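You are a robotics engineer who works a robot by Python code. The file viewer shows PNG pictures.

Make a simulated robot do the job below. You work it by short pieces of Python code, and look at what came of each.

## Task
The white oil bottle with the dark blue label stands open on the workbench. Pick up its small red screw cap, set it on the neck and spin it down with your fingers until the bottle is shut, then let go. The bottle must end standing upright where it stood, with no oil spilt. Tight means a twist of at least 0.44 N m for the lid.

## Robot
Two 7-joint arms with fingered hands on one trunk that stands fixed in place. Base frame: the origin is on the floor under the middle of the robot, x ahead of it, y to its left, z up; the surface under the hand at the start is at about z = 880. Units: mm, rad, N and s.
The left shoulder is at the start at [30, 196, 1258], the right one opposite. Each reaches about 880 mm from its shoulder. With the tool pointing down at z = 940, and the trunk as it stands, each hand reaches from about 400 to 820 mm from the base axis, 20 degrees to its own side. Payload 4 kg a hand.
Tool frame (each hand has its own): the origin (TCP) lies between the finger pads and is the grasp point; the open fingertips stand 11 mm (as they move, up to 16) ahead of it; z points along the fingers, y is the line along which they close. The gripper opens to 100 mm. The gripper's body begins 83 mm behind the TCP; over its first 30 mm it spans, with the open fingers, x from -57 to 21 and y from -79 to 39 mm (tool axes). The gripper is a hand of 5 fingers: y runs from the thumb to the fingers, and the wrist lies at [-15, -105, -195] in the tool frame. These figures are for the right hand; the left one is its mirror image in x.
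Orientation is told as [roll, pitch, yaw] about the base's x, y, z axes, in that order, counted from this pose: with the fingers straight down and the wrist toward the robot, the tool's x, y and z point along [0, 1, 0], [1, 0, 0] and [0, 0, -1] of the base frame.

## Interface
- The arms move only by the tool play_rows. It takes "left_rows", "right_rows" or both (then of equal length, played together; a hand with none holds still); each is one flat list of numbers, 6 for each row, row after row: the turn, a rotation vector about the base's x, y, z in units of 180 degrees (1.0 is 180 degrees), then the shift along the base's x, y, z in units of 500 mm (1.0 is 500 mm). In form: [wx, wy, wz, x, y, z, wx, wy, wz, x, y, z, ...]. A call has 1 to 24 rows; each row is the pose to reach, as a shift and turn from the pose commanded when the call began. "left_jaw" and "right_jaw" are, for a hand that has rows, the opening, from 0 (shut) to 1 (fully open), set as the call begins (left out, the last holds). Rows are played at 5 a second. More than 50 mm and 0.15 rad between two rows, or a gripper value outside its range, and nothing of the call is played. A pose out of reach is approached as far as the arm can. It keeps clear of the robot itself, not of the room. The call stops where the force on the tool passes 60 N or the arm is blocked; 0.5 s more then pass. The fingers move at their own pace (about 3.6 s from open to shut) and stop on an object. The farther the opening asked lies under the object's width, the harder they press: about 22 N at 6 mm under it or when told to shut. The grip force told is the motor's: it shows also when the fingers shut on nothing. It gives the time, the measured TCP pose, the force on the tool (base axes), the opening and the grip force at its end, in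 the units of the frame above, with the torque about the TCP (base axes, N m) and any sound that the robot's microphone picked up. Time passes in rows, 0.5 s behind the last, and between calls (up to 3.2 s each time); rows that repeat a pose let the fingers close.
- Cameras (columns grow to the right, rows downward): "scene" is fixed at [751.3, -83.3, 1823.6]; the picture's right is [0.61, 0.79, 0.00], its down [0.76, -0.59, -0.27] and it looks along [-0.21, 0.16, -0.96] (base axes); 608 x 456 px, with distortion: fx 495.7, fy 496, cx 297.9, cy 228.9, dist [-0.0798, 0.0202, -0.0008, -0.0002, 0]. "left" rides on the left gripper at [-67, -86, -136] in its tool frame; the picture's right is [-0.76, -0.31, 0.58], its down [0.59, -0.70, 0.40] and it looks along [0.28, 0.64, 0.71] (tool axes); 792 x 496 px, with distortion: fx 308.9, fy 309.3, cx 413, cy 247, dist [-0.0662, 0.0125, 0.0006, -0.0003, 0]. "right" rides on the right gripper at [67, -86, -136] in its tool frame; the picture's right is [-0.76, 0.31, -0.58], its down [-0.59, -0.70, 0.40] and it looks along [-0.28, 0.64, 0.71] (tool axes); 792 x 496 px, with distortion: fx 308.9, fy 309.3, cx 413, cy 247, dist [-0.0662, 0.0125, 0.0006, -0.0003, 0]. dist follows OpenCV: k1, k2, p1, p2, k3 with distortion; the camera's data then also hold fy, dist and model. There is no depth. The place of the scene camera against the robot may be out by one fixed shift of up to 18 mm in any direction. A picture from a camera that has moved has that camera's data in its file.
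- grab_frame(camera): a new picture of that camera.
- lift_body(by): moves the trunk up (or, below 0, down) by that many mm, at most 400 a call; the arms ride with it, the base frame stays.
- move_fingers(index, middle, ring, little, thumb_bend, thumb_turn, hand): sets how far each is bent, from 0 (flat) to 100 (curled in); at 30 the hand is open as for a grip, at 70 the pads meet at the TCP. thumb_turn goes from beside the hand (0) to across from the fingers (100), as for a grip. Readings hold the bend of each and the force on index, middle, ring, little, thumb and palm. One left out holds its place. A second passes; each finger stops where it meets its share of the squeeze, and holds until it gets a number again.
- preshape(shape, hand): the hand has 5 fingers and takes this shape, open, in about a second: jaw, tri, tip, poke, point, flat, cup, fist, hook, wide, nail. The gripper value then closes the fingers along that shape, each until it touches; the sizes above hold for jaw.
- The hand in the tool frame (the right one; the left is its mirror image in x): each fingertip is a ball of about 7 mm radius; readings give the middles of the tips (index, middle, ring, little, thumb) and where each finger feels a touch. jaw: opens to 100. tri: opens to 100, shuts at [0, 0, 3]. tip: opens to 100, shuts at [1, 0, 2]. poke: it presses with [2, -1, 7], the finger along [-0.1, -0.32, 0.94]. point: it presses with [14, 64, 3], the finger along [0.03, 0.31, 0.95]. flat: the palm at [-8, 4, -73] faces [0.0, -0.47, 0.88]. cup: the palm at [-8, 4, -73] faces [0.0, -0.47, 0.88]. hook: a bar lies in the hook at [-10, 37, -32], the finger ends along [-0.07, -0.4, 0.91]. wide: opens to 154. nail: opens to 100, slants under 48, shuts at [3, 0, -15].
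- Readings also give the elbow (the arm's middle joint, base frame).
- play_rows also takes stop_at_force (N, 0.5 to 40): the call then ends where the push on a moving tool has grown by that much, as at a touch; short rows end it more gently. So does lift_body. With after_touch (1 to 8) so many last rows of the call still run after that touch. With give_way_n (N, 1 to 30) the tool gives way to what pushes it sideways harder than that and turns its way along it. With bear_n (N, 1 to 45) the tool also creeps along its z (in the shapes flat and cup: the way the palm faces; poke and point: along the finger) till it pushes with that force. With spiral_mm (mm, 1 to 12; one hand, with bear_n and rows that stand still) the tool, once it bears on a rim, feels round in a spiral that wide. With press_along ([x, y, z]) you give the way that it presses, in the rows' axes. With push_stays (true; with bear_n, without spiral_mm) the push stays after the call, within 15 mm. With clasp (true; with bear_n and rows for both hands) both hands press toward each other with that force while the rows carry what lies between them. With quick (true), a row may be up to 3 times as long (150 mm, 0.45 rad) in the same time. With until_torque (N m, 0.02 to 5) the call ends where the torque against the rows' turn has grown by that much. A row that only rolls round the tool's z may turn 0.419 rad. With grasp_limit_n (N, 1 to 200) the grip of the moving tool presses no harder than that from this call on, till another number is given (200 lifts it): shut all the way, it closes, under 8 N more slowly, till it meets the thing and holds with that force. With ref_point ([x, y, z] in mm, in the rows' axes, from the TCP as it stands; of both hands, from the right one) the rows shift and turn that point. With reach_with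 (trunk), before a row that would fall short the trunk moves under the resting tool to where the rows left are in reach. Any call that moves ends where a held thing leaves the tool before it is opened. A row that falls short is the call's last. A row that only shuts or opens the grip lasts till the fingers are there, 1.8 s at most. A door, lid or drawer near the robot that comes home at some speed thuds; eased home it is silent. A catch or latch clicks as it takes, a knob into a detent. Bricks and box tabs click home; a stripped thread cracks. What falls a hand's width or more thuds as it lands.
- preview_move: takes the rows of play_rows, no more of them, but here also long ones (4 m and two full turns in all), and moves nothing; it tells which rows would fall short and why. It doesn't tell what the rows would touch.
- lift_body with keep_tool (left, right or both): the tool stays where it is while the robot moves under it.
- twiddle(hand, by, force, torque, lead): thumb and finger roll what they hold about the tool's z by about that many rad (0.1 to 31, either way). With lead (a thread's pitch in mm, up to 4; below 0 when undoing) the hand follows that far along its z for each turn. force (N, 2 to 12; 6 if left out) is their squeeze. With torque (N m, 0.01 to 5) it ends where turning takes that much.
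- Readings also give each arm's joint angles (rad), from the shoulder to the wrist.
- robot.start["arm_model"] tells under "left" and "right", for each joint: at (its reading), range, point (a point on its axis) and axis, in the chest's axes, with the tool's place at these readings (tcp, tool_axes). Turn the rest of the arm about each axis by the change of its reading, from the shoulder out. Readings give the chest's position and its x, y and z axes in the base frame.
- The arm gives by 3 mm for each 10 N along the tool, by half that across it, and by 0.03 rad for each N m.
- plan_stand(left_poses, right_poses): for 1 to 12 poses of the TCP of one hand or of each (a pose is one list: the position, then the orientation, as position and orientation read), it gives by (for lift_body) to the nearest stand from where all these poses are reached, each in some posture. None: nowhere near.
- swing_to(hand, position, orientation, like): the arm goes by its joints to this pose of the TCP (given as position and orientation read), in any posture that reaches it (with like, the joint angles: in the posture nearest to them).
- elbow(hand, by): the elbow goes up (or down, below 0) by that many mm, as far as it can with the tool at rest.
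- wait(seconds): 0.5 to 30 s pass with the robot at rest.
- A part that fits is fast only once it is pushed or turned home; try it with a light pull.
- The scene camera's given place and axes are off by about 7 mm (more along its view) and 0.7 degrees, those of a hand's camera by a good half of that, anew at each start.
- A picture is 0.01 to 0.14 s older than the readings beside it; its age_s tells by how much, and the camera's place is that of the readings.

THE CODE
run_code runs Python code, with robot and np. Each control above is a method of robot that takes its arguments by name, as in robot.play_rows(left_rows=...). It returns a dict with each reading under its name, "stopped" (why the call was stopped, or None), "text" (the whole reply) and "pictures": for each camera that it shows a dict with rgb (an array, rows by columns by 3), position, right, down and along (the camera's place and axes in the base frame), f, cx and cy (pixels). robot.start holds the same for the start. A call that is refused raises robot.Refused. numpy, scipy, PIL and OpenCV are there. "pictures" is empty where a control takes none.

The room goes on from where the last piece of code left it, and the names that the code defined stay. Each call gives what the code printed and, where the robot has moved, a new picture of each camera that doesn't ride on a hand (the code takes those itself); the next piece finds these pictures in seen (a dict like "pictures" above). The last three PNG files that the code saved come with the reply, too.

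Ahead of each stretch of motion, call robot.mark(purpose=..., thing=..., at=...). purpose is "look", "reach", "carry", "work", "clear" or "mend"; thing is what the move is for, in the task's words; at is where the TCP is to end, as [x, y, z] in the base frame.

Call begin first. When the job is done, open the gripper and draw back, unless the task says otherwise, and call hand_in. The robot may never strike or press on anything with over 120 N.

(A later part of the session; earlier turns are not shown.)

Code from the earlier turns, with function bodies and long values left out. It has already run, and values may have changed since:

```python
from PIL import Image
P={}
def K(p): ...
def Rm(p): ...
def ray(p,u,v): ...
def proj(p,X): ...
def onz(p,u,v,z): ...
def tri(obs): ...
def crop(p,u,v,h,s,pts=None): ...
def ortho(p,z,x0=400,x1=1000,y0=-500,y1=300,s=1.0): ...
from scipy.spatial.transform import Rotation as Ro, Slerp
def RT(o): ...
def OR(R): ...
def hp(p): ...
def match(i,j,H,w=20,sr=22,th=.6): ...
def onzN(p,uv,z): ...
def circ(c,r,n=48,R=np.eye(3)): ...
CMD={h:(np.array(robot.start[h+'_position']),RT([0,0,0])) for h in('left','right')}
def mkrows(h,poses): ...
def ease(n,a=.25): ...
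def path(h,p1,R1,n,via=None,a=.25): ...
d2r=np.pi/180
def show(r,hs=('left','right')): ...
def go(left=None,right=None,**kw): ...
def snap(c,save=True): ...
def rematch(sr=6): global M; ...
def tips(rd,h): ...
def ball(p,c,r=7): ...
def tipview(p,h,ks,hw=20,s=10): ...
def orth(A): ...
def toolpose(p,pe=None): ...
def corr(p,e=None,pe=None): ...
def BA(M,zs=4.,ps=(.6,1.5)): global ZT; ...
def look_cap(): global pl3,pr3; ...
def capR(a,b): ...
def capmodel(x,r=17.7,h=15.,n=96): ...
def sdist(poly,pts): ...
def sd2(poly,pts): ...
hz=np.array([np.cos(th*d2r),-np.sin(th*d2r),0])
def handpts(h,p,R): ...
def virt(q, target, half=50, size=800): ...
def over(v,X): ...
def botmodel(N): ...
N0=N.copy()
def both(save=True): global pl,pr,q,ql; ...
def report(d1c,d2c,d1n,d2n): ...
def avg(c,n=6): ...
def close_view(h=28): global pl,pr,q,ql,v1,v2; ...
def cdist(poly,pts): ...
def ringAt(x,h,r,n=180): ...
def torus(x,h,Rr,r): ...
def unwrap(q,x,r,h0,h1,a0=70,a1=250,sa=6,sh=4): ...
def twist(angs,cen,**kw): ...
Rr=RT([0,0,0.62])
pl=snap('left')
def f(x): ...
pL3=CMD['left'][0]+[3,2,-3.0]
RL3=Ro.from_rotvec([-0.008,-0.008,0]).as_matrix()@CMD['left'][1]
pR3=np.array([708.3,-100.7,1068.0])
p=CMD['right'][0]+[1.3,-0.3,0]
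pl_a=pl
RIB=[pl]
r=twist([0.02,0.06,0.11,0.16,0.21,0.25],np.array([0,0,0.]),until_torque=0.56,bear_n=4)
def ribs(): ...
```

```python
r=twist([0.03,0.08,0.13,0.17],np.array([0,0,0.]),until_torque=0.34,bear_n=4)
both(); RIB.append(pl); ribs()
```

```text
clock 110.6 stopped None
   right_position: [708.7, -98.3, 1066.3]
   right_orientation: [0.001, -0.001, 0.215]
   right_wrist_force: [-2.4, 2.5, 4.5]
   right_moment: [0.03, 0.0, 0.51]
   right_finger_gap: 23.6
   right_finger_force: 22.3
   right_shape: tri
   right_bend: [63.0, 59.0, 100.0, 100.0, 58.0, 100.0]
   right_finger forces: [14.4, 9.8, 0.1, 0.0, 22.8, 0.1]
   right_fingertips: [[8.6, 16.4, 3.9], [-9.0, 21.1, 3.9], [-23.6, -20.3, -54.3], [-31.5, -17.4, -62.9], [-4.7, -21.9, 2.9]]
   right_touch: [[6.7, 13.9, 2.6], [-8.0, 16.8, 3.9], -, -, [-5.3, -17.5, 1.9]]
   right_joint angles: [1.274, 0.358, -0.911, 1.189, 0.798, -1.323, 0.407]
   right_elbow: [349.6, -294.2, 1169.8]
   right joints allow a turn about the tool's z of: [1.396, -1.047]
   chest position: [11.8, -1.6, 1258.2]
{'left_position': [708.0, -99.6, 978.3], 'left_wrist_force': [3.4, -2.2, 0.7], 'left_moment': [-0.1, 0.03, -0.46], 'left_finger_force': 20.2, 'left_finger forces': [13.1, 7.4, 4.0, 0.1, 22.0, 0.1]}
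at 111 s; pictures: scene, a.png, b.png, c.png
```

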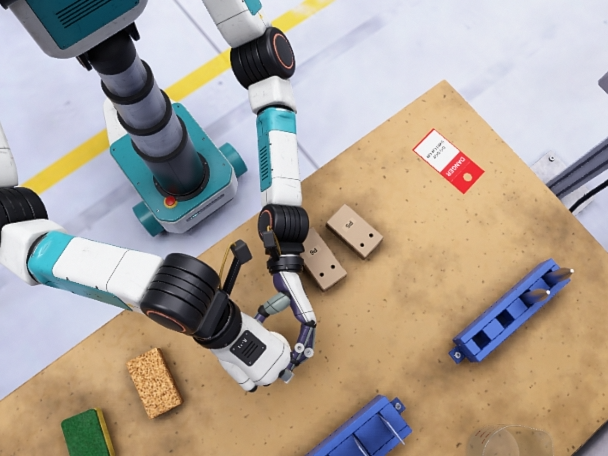

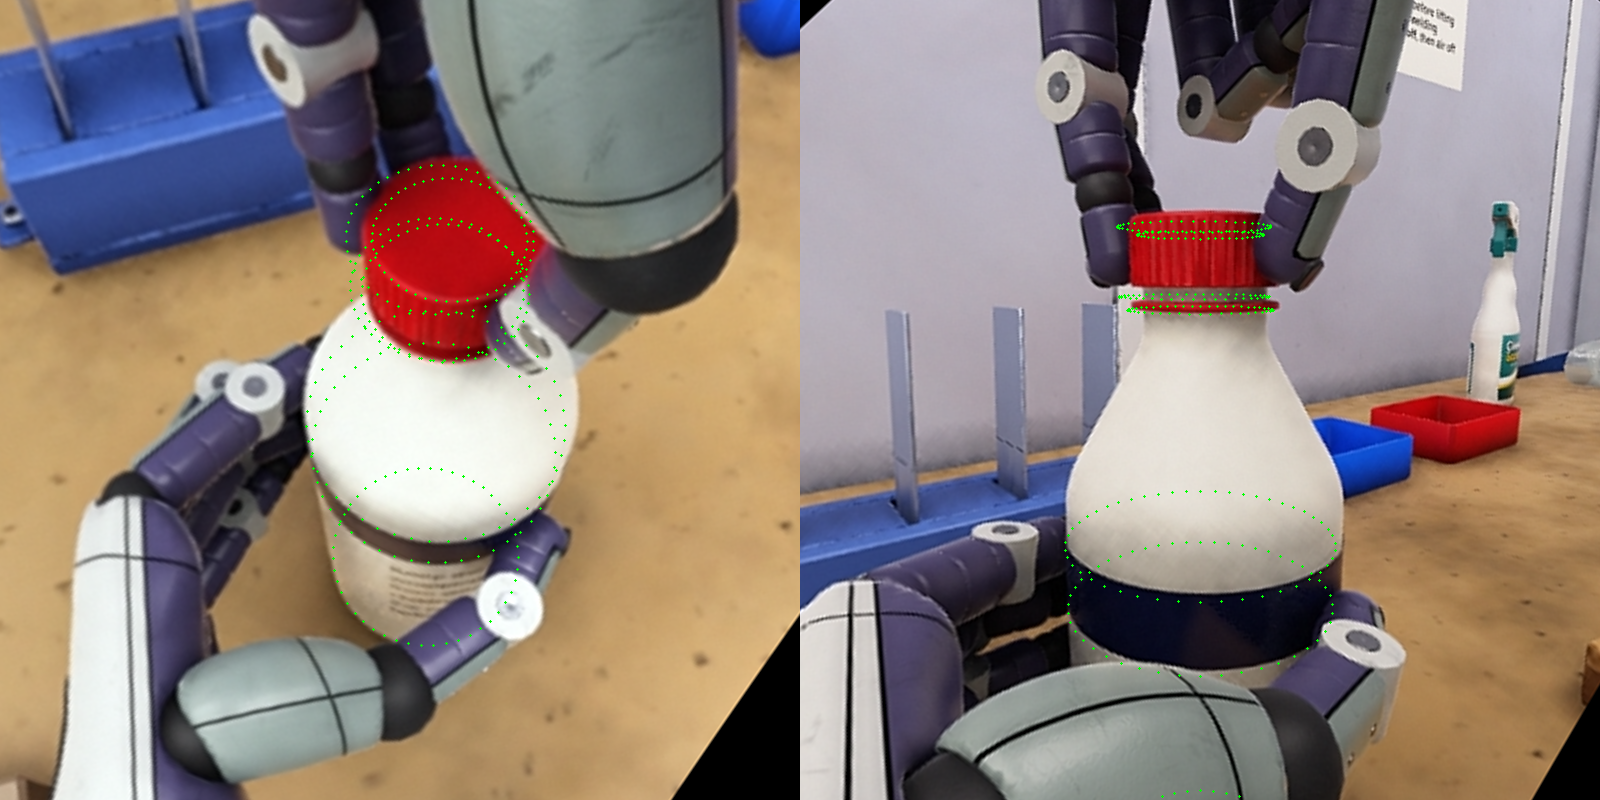

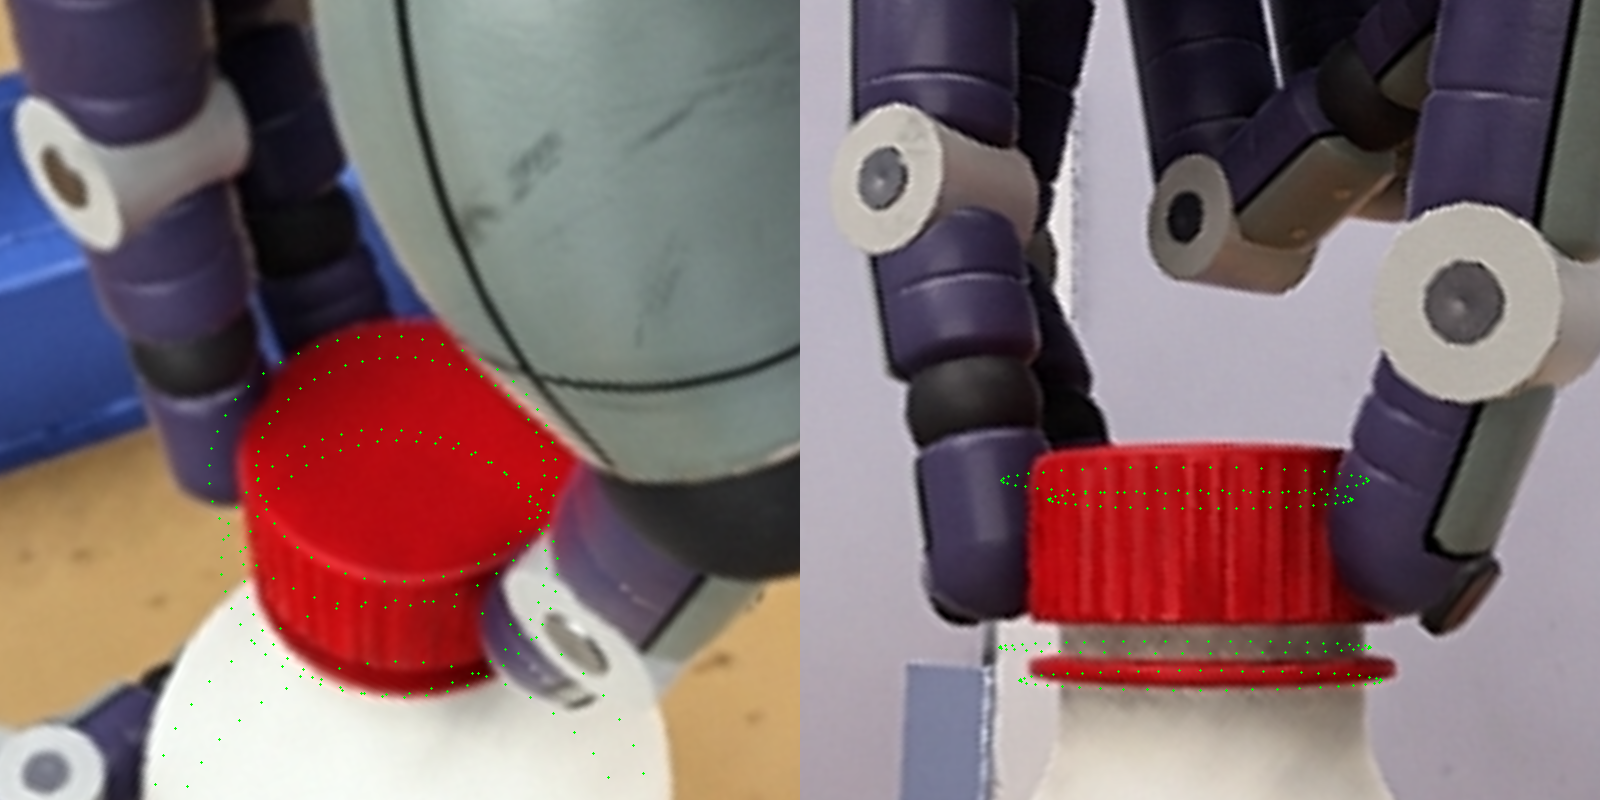

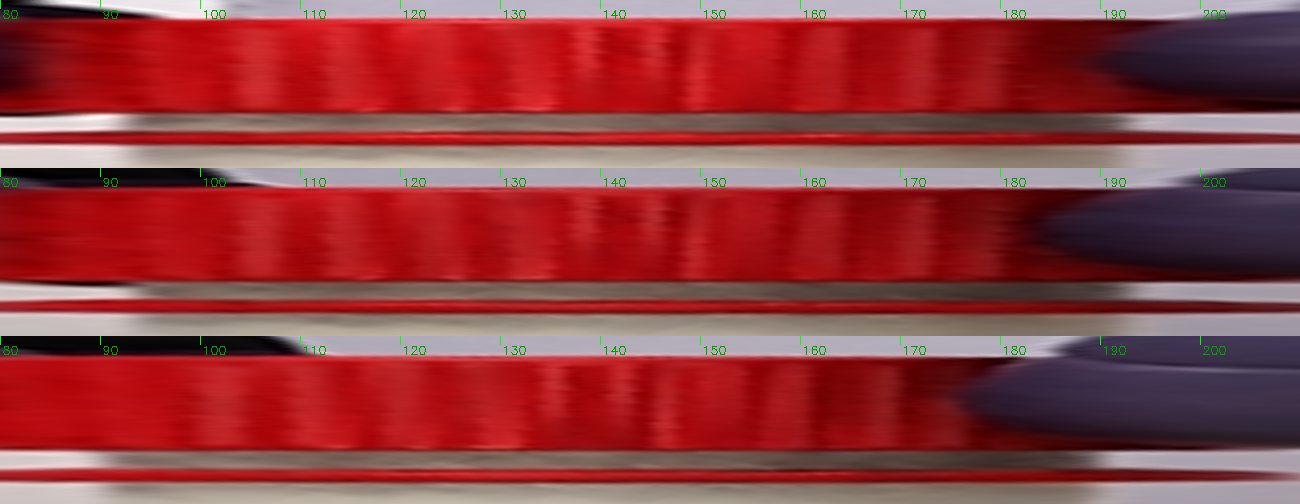

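```python
r=twist([0.02,0.04],np.array([-1.5,-1,0.]),until_torque=0.12)
both(); RIB.append(pl); ribs()
```

```text
clock 111.3 stopped None
   right_position: [708.6, -98.6, 1066.1]
   right_orientation: [0.004, -0.005, 0.181]
   right_wrist_force: [-3.3, 1.9, 4.1]
   right_moment: [0.05, 0.0, 0.56]
   right_finger_gap: 24.1
   right_finger_force: 22.2
   right_shape: tri
   right_bend: [64.0, 59.0, 100.0, 100.0, 58.0, 100.0]
   right_finger forces: [14.9, 9.9, 0.0, 0.1, 23.4, 0.0]
   right_fingertips: [[8.7, 17.1, 3.3], [-9.0, 21.1, 3.9], [-23.6, -20.3, -54.3], [-31.5, -17.4, -62.9], [-4.7, -21.9, 2.9]]
   right_touch: [[7.1, 13.9, 3.1], [-8.2, 17.1, 4.5], -, -, [-3.4, -18.2, 1.5]]
   right_joint angles: [1.271, 0.358, -0.913, 1.197, 0.777, -1.33, 0.445]
   right_elbow: [347.2, -296.0, 1166.9]
   right joints allow a turn about the tool's z of: [1.396, -1.047]
   chest position: [11.8, -1.7, 1258.2]
{'left_position': [707.8, -99.8, 978.4], 'left_wrist_force': [4.5, -2.2, 0.9], 'left_moment': [-0.07, 0.06, -0.53], 'left_finger_force': 20.1, 'left_finger forces': [13.3, 7.7, 4.1, 0.1, 21.9, 0.0]}
at 111 s; pictures: scene, a.png, b.png, c.png
```

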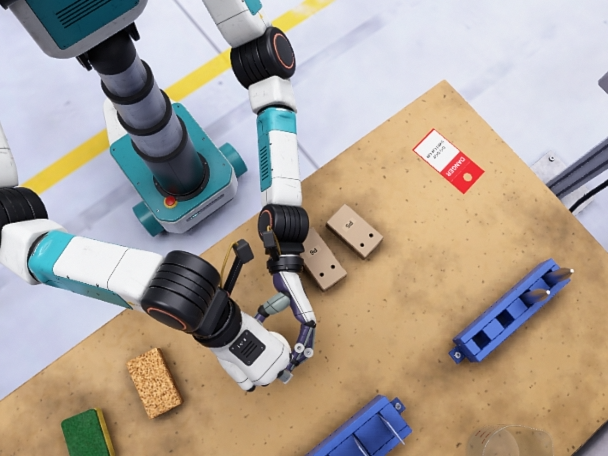

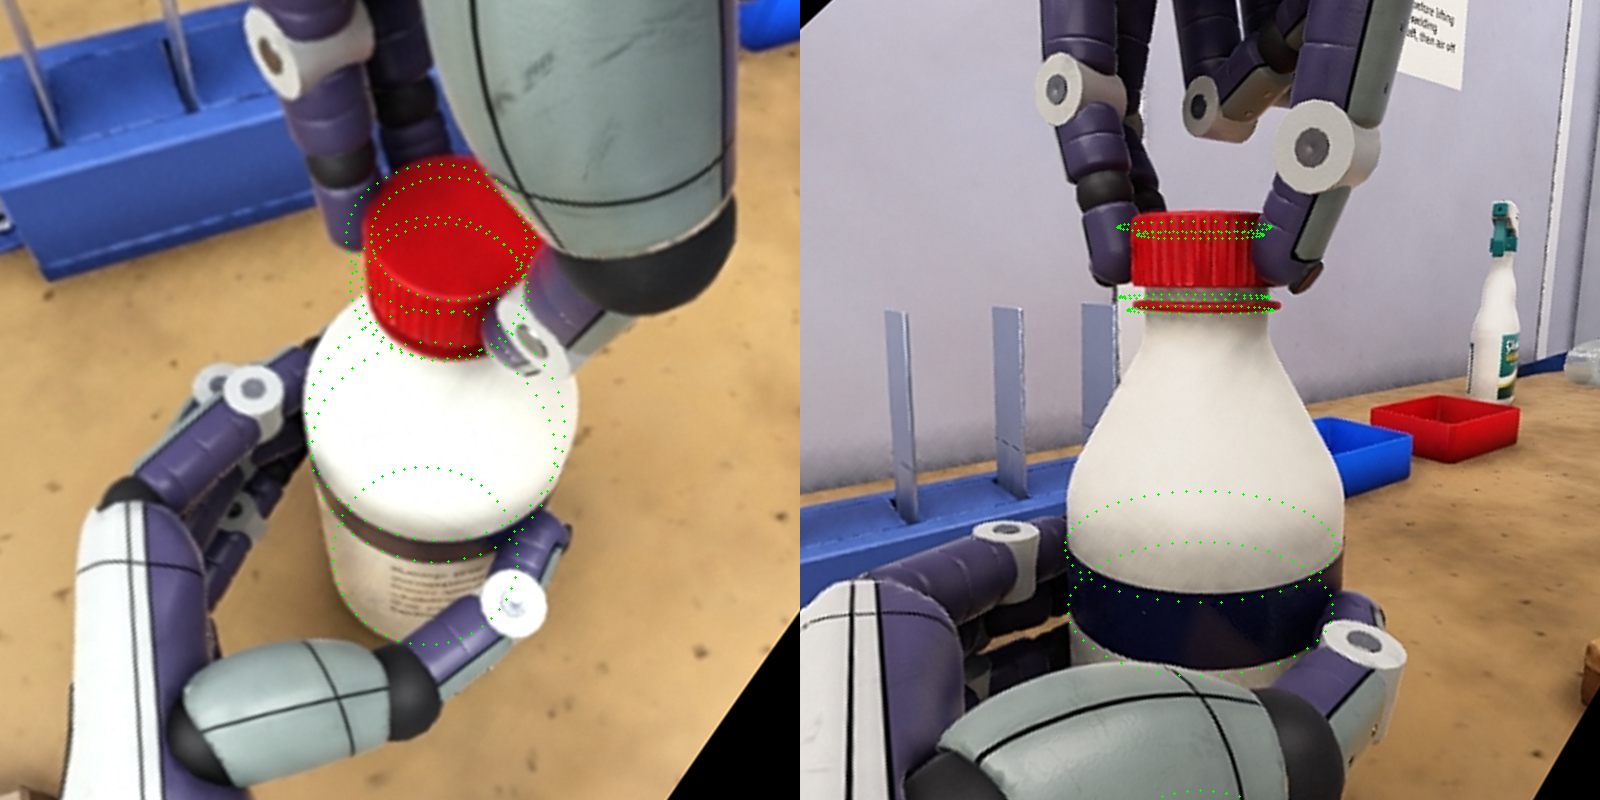

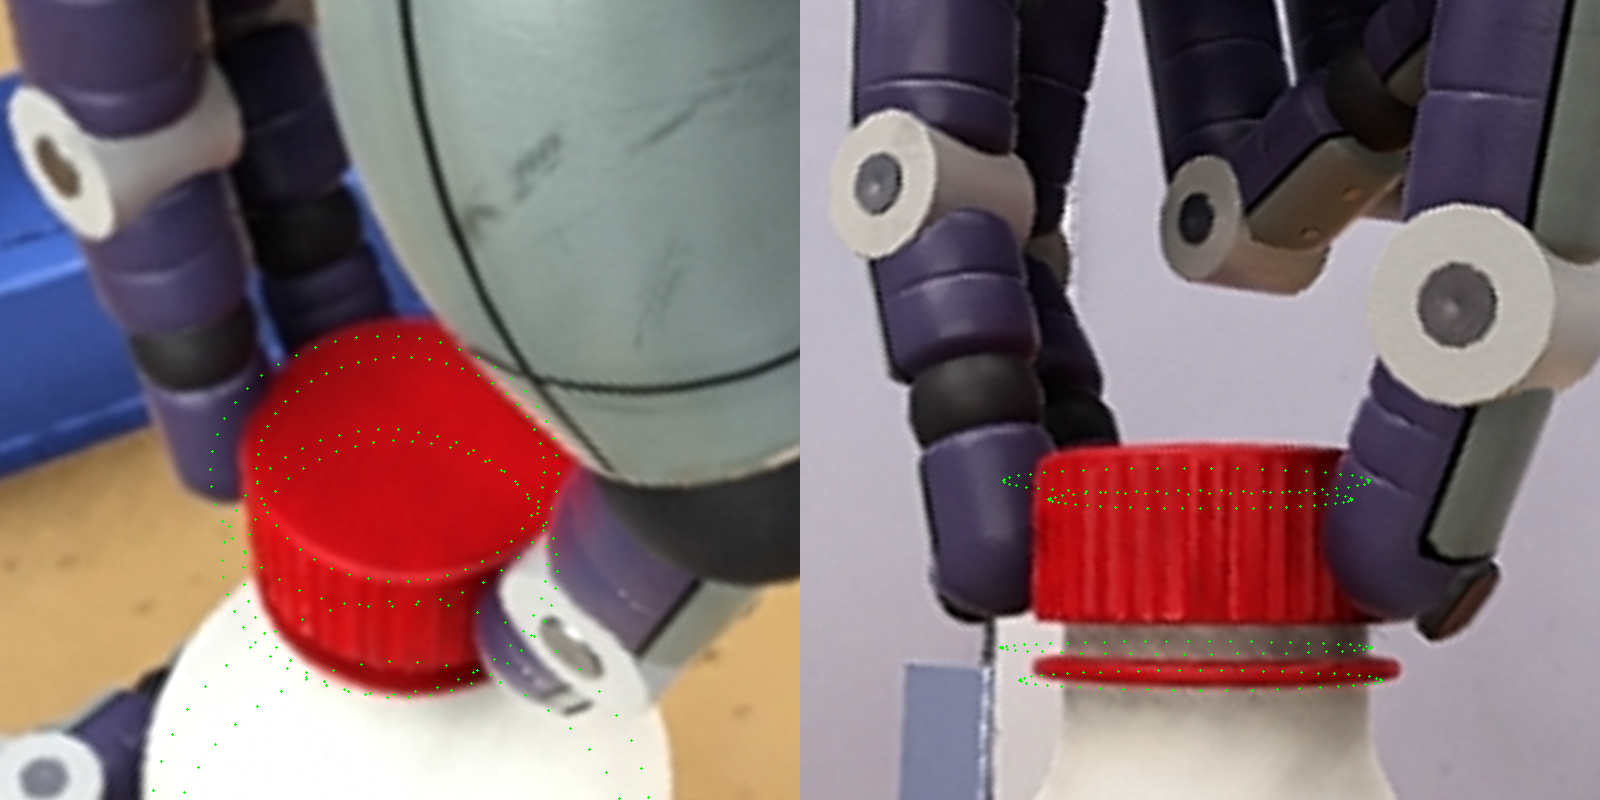

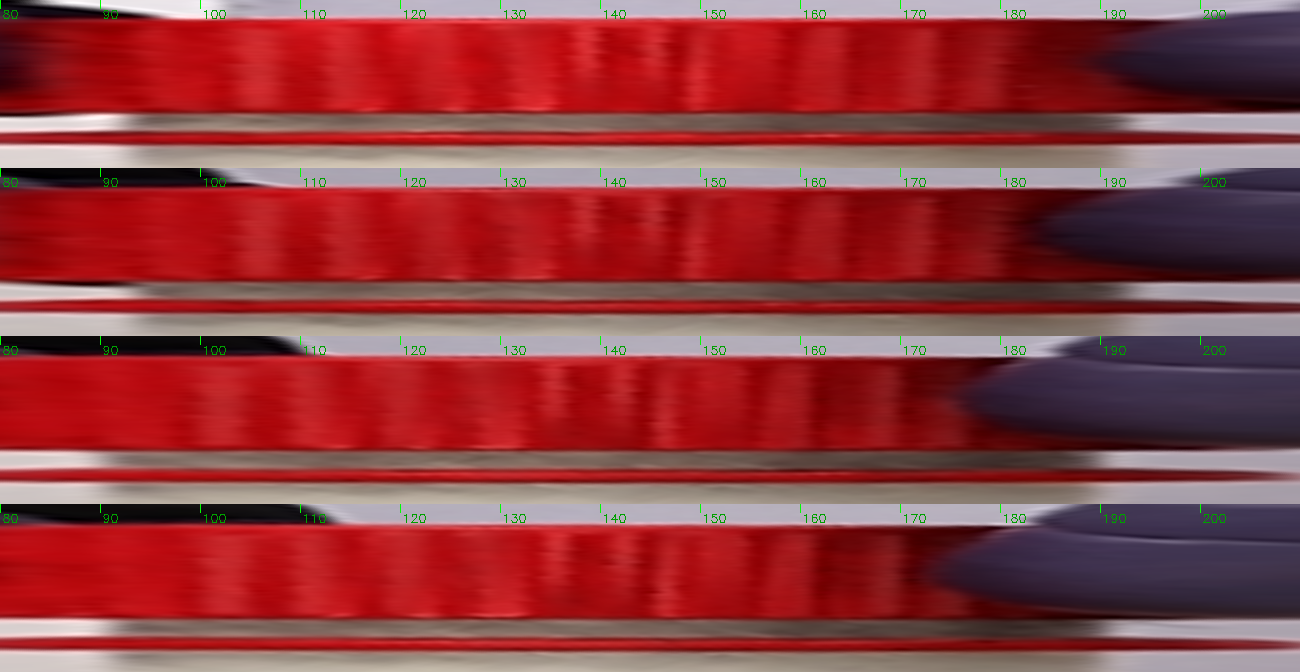

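```python
p0,Ra=CMD['right']; pe=np.array([630,-215,1160.])
robot.mark(purpose='clear',thing='small red screw cap',at=[float(x) for x in pe])
ps=[(p0,Ro.from_rotvec([0,0,a]).as_matrix()@Ra) for a in(.06,.11,.13)]
sv=CMD['right']; CMD['right']=ps[-1]; ps+=path('right',pe,ps[-1][1],10,via=[list(p0+[0,0,70]),[690,-125,1160]],a=.35); CMD['right']=sv
r=go(right=ps,right_jaw=0.9)
print({k:r[k] for k in r if k.startswith('left') and any(s in k for s in('position','force','moment'))})
both()
```

```text
clock 115.2 stopped None
   right_position: [626.9, -215.6, 1156.4]
   right_orientation: [-0.001, 0.003, 0.285]
   right_wrist_force: [-0.4, 0.4, 0.2]
   right_moment: [0.0, 0.03, 0.05]
   right_finger_gap: 81.7
   right_finger_force: 0.0
   right_shape: tri
   right_bend: [35.0, 34.0, 93.0, 96.0, 34.0, 98.0]
   right_finger forces: [0.0, 0.1, 0.0, 0.1, 0.0, 0.1]
   right_fingertips: [[8.9, 51.5, 0.9], [-9.5, 52.4, 2.1], [-23.7, -17.2, -39.6], [-33.2, -15.8, -48.8], [0.3, -53.2, 2.8]]
   right_joint angles: [1.271, 0.7, -0.75, 1.559, 1.037, -1.534, 0.309]
   right_elbow: [297.0, -400.5, 1185.9]
   right joints allow a turn about the tool's z of: [2.443, -1.571]
   chest position: [11.7, -1.9, 1257.8]
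{'left_position': [708.2, -100.0, 977.2], 'left_wrist_force': [-0.4, -0.7, 2.9], 'left_moment': [-0.07, 0.08, 0.0], 'left_finger_force': 20.5, 'left_finger forces': [11.7, 6.7, 3.0, 0.1, 21.3, 0.0]}
at 115 s; pictures: scene, a.png, b.png
```

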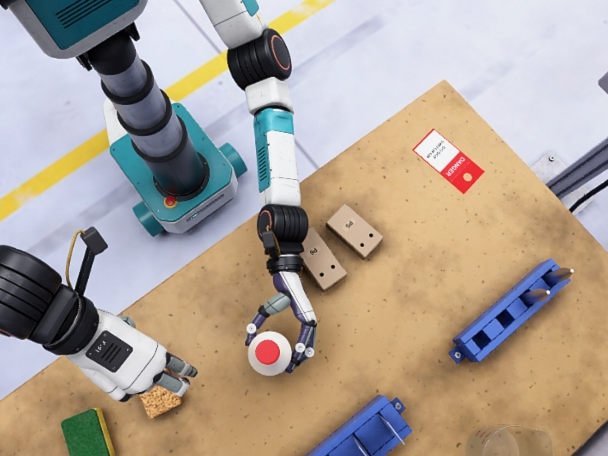

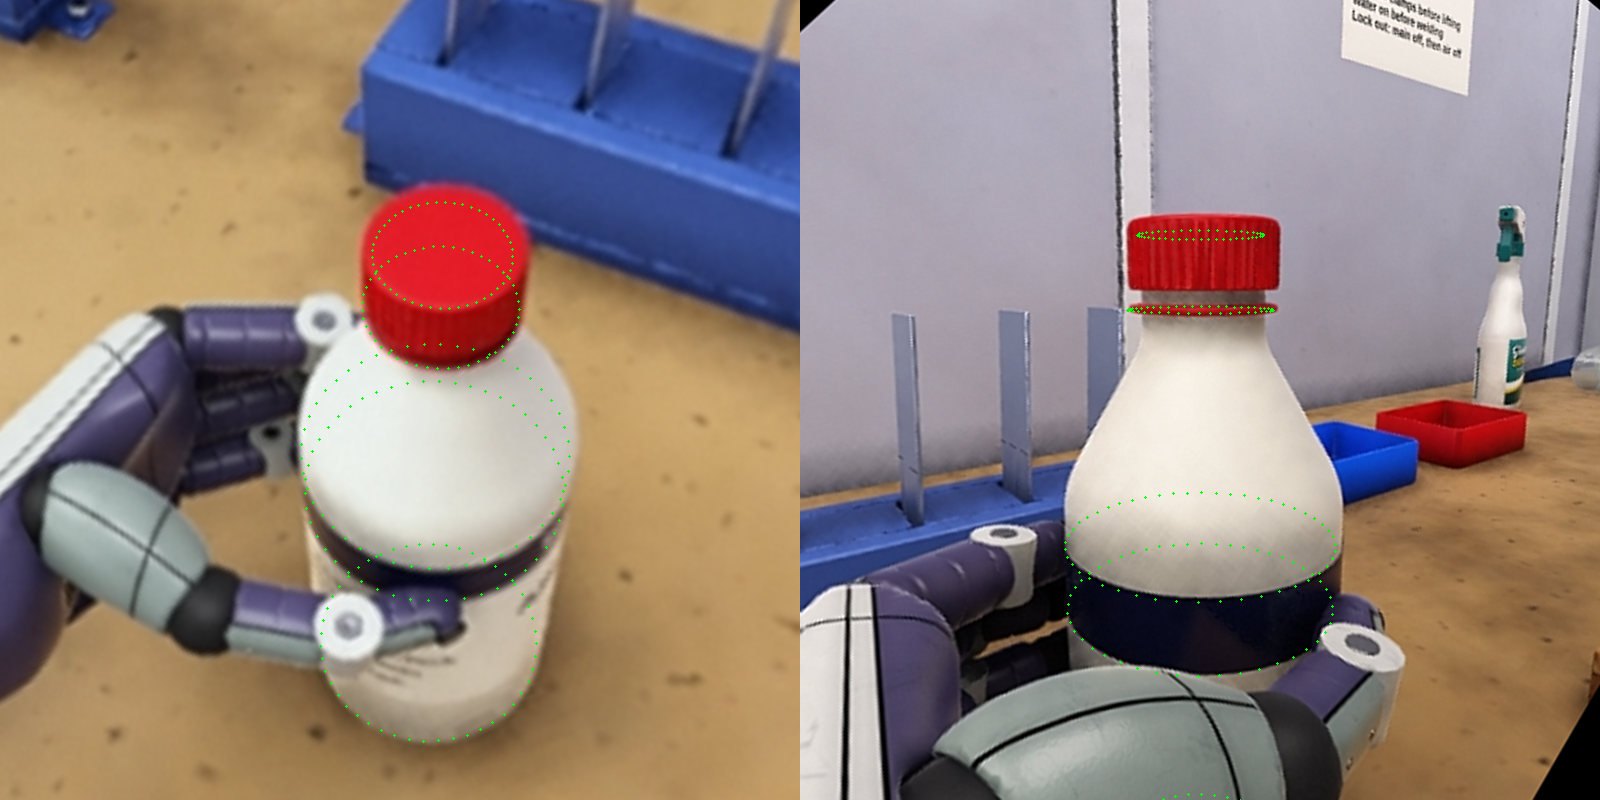

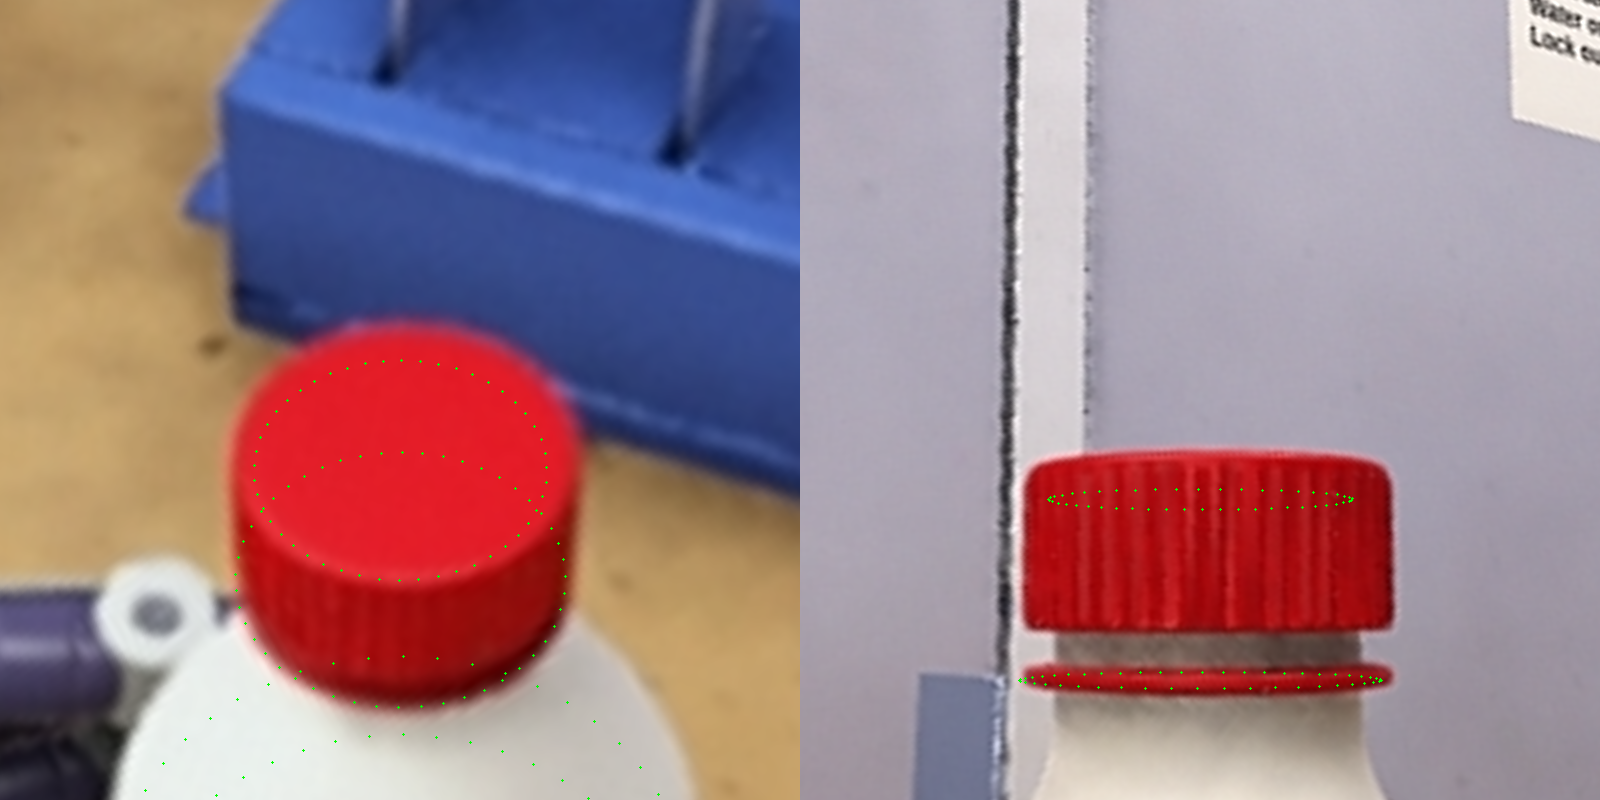

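```python
p0,Ra=CMD['left']; pe=p0-150*hz+[0,0,60]
ps=[(p0+[0,0,z],Ra) for z in(0,0.5,1.5,2.5)]
sv=CMD['left']; CMD['left']=ps[-1]; ps+=path('left',pe,RT([-75*d2r,0,20*d2r]),10,via=[list(p0-80*hz+[0,0,10])],a=.35); CMD['left']=sv
tx=robot.preview_move(left_rows=mkrows('left',ps))['text']; print(tx)
if tx.startswith('every row'):
    robot.mark(purpose='clear',thing='white oil bottle',at=[float(x) for x in pe])
    r=go(left=ps,left_jaw=1.0)
    pr=snap('right'); pl=snap('left',False); q=corr(pr); ql=corr(pl); m=botmodel(N0)
    Image.fromarray(np.hstack([over(virt(q,N0-[0,0,80],130),m),over(virt(ql,N0-[0,0,70],120),m)])).save('a.png')
    ps_=snap('scene',False); Image.fromarray(np.hstack([P['scene']['rgb'],ps_['rgb']])).save('b.png')
```

```text
every row is in reach
left fingertips at the last pose, as now bent (base frame): [[696.0, 48.0, 1041.0], [694.0, 52.0, 1025.0], [692.0, 59.0, 1011.0], [692.0, 81.0, 1000.0], [623.0, 25.0, 1035.0]]
clock 122.3 stopped None
   left_position: [656.9, 41.9, 1037.0]
   left_orientation: [-1.3, -0.01, 0.341]
   left_wrist_force: [1.2, 0.2, -1.0]
   left_moment: [0.01, 0.03, 0.02]
   left_finger_gap: 99.4
   left_finger_force: 0.1
   left_shape: jaw
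   left_bend: [32.0, 30.0, 29.0, 30.0, 27.0, 98.0]
   left_finger forces: [0.1, 0.0, 0.0, 0.0, 0.0, 0.1]
   left_fingertips: [[-7.2, 55.1, 0.3], [10.9, 56.0, 3.3], [27.9, 57.9, 1.0], [42.9, 54.3, -21.7], [-0.2, -58.4, 3.1]]
   left_joint angles: [0.51, 0.304, -0.353, 1.63, 0.757, -0.63, 1.115]
   left_elbow: [205.2, 288.8, 979.8]
   left joints allow a turn about the tool's z of: [0.349, -2.618]
   chest position: [12.1, -1.8, 1257.8]
at 124 s; pictures: scene, right.png, a.png, b.png
```

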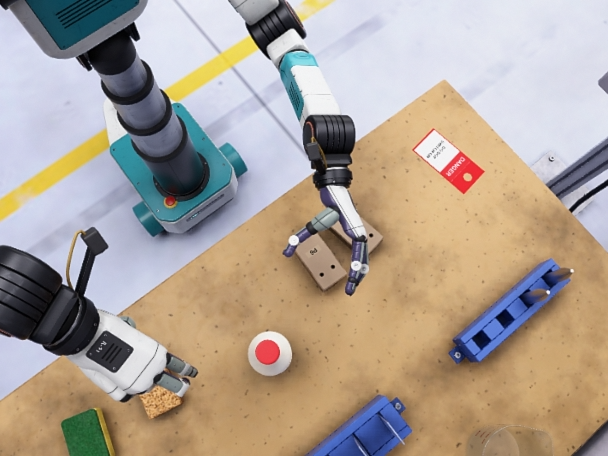

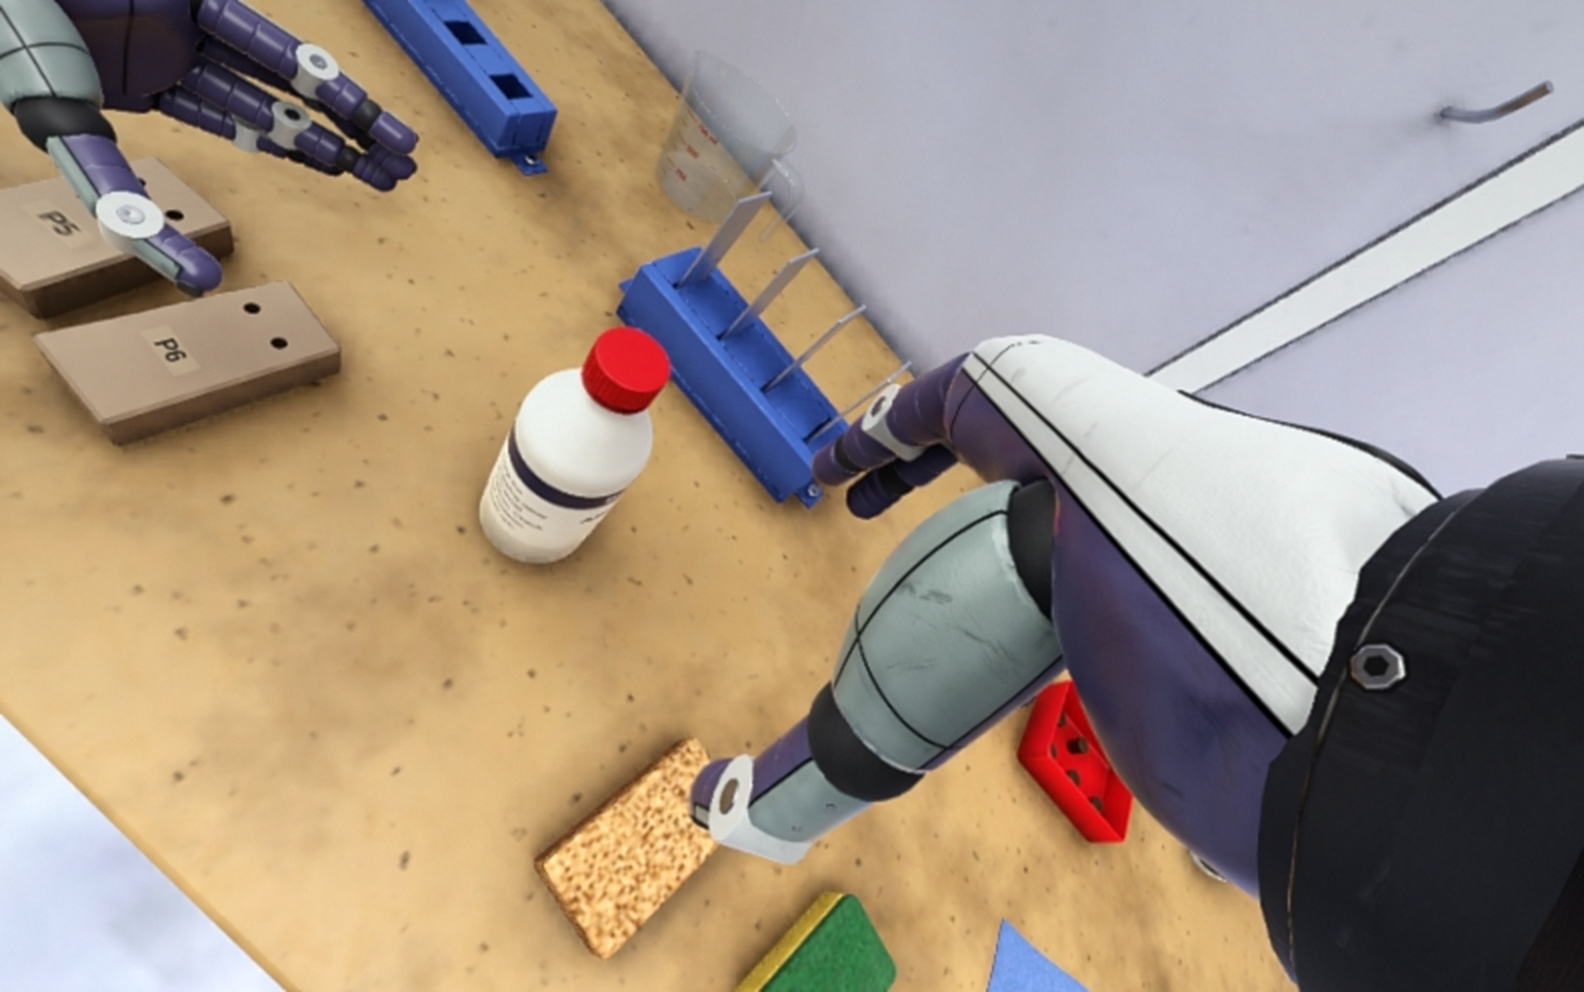

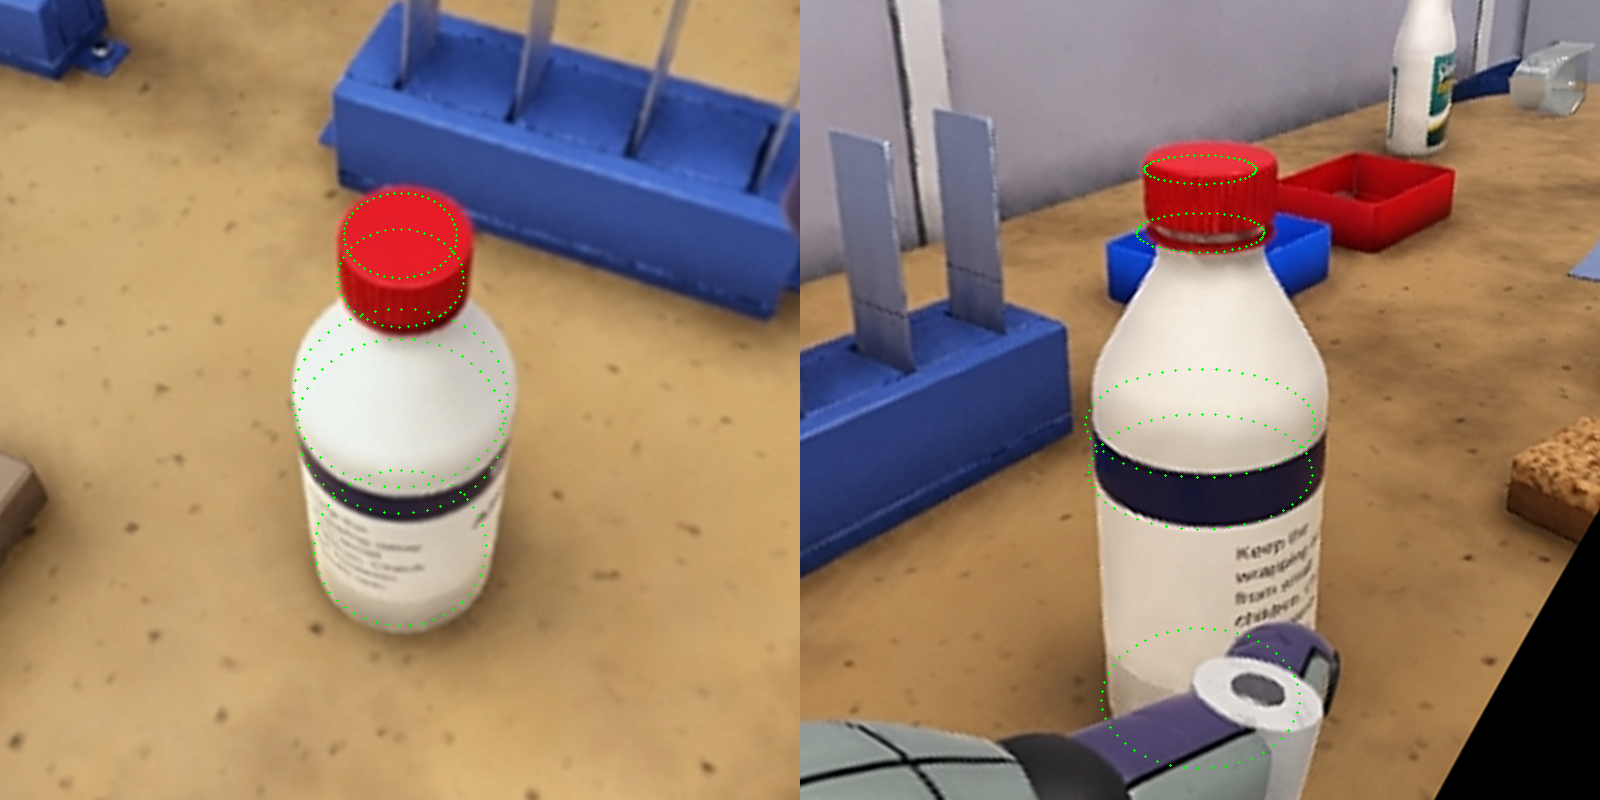

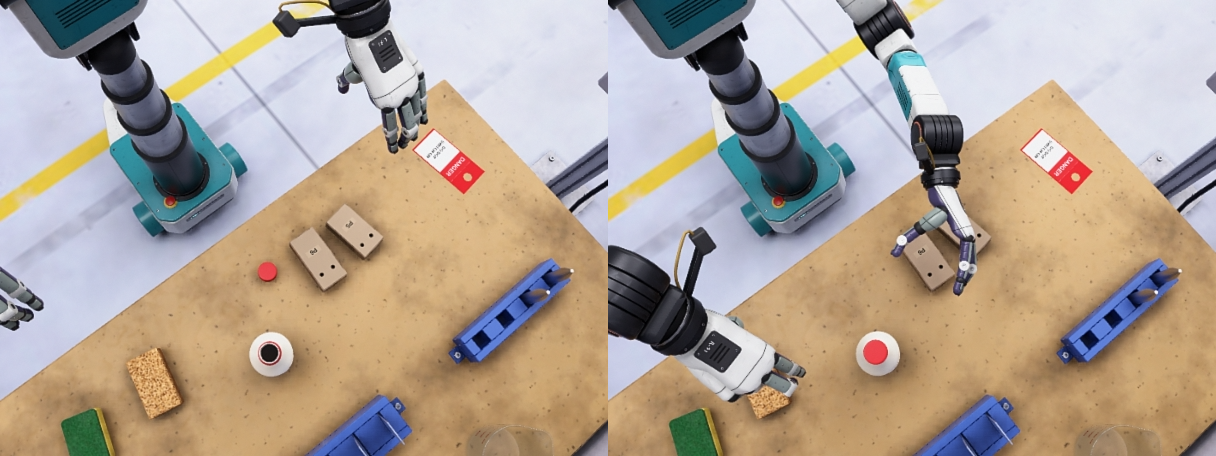

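Request:
hand_in()

```text
Handed in.
```

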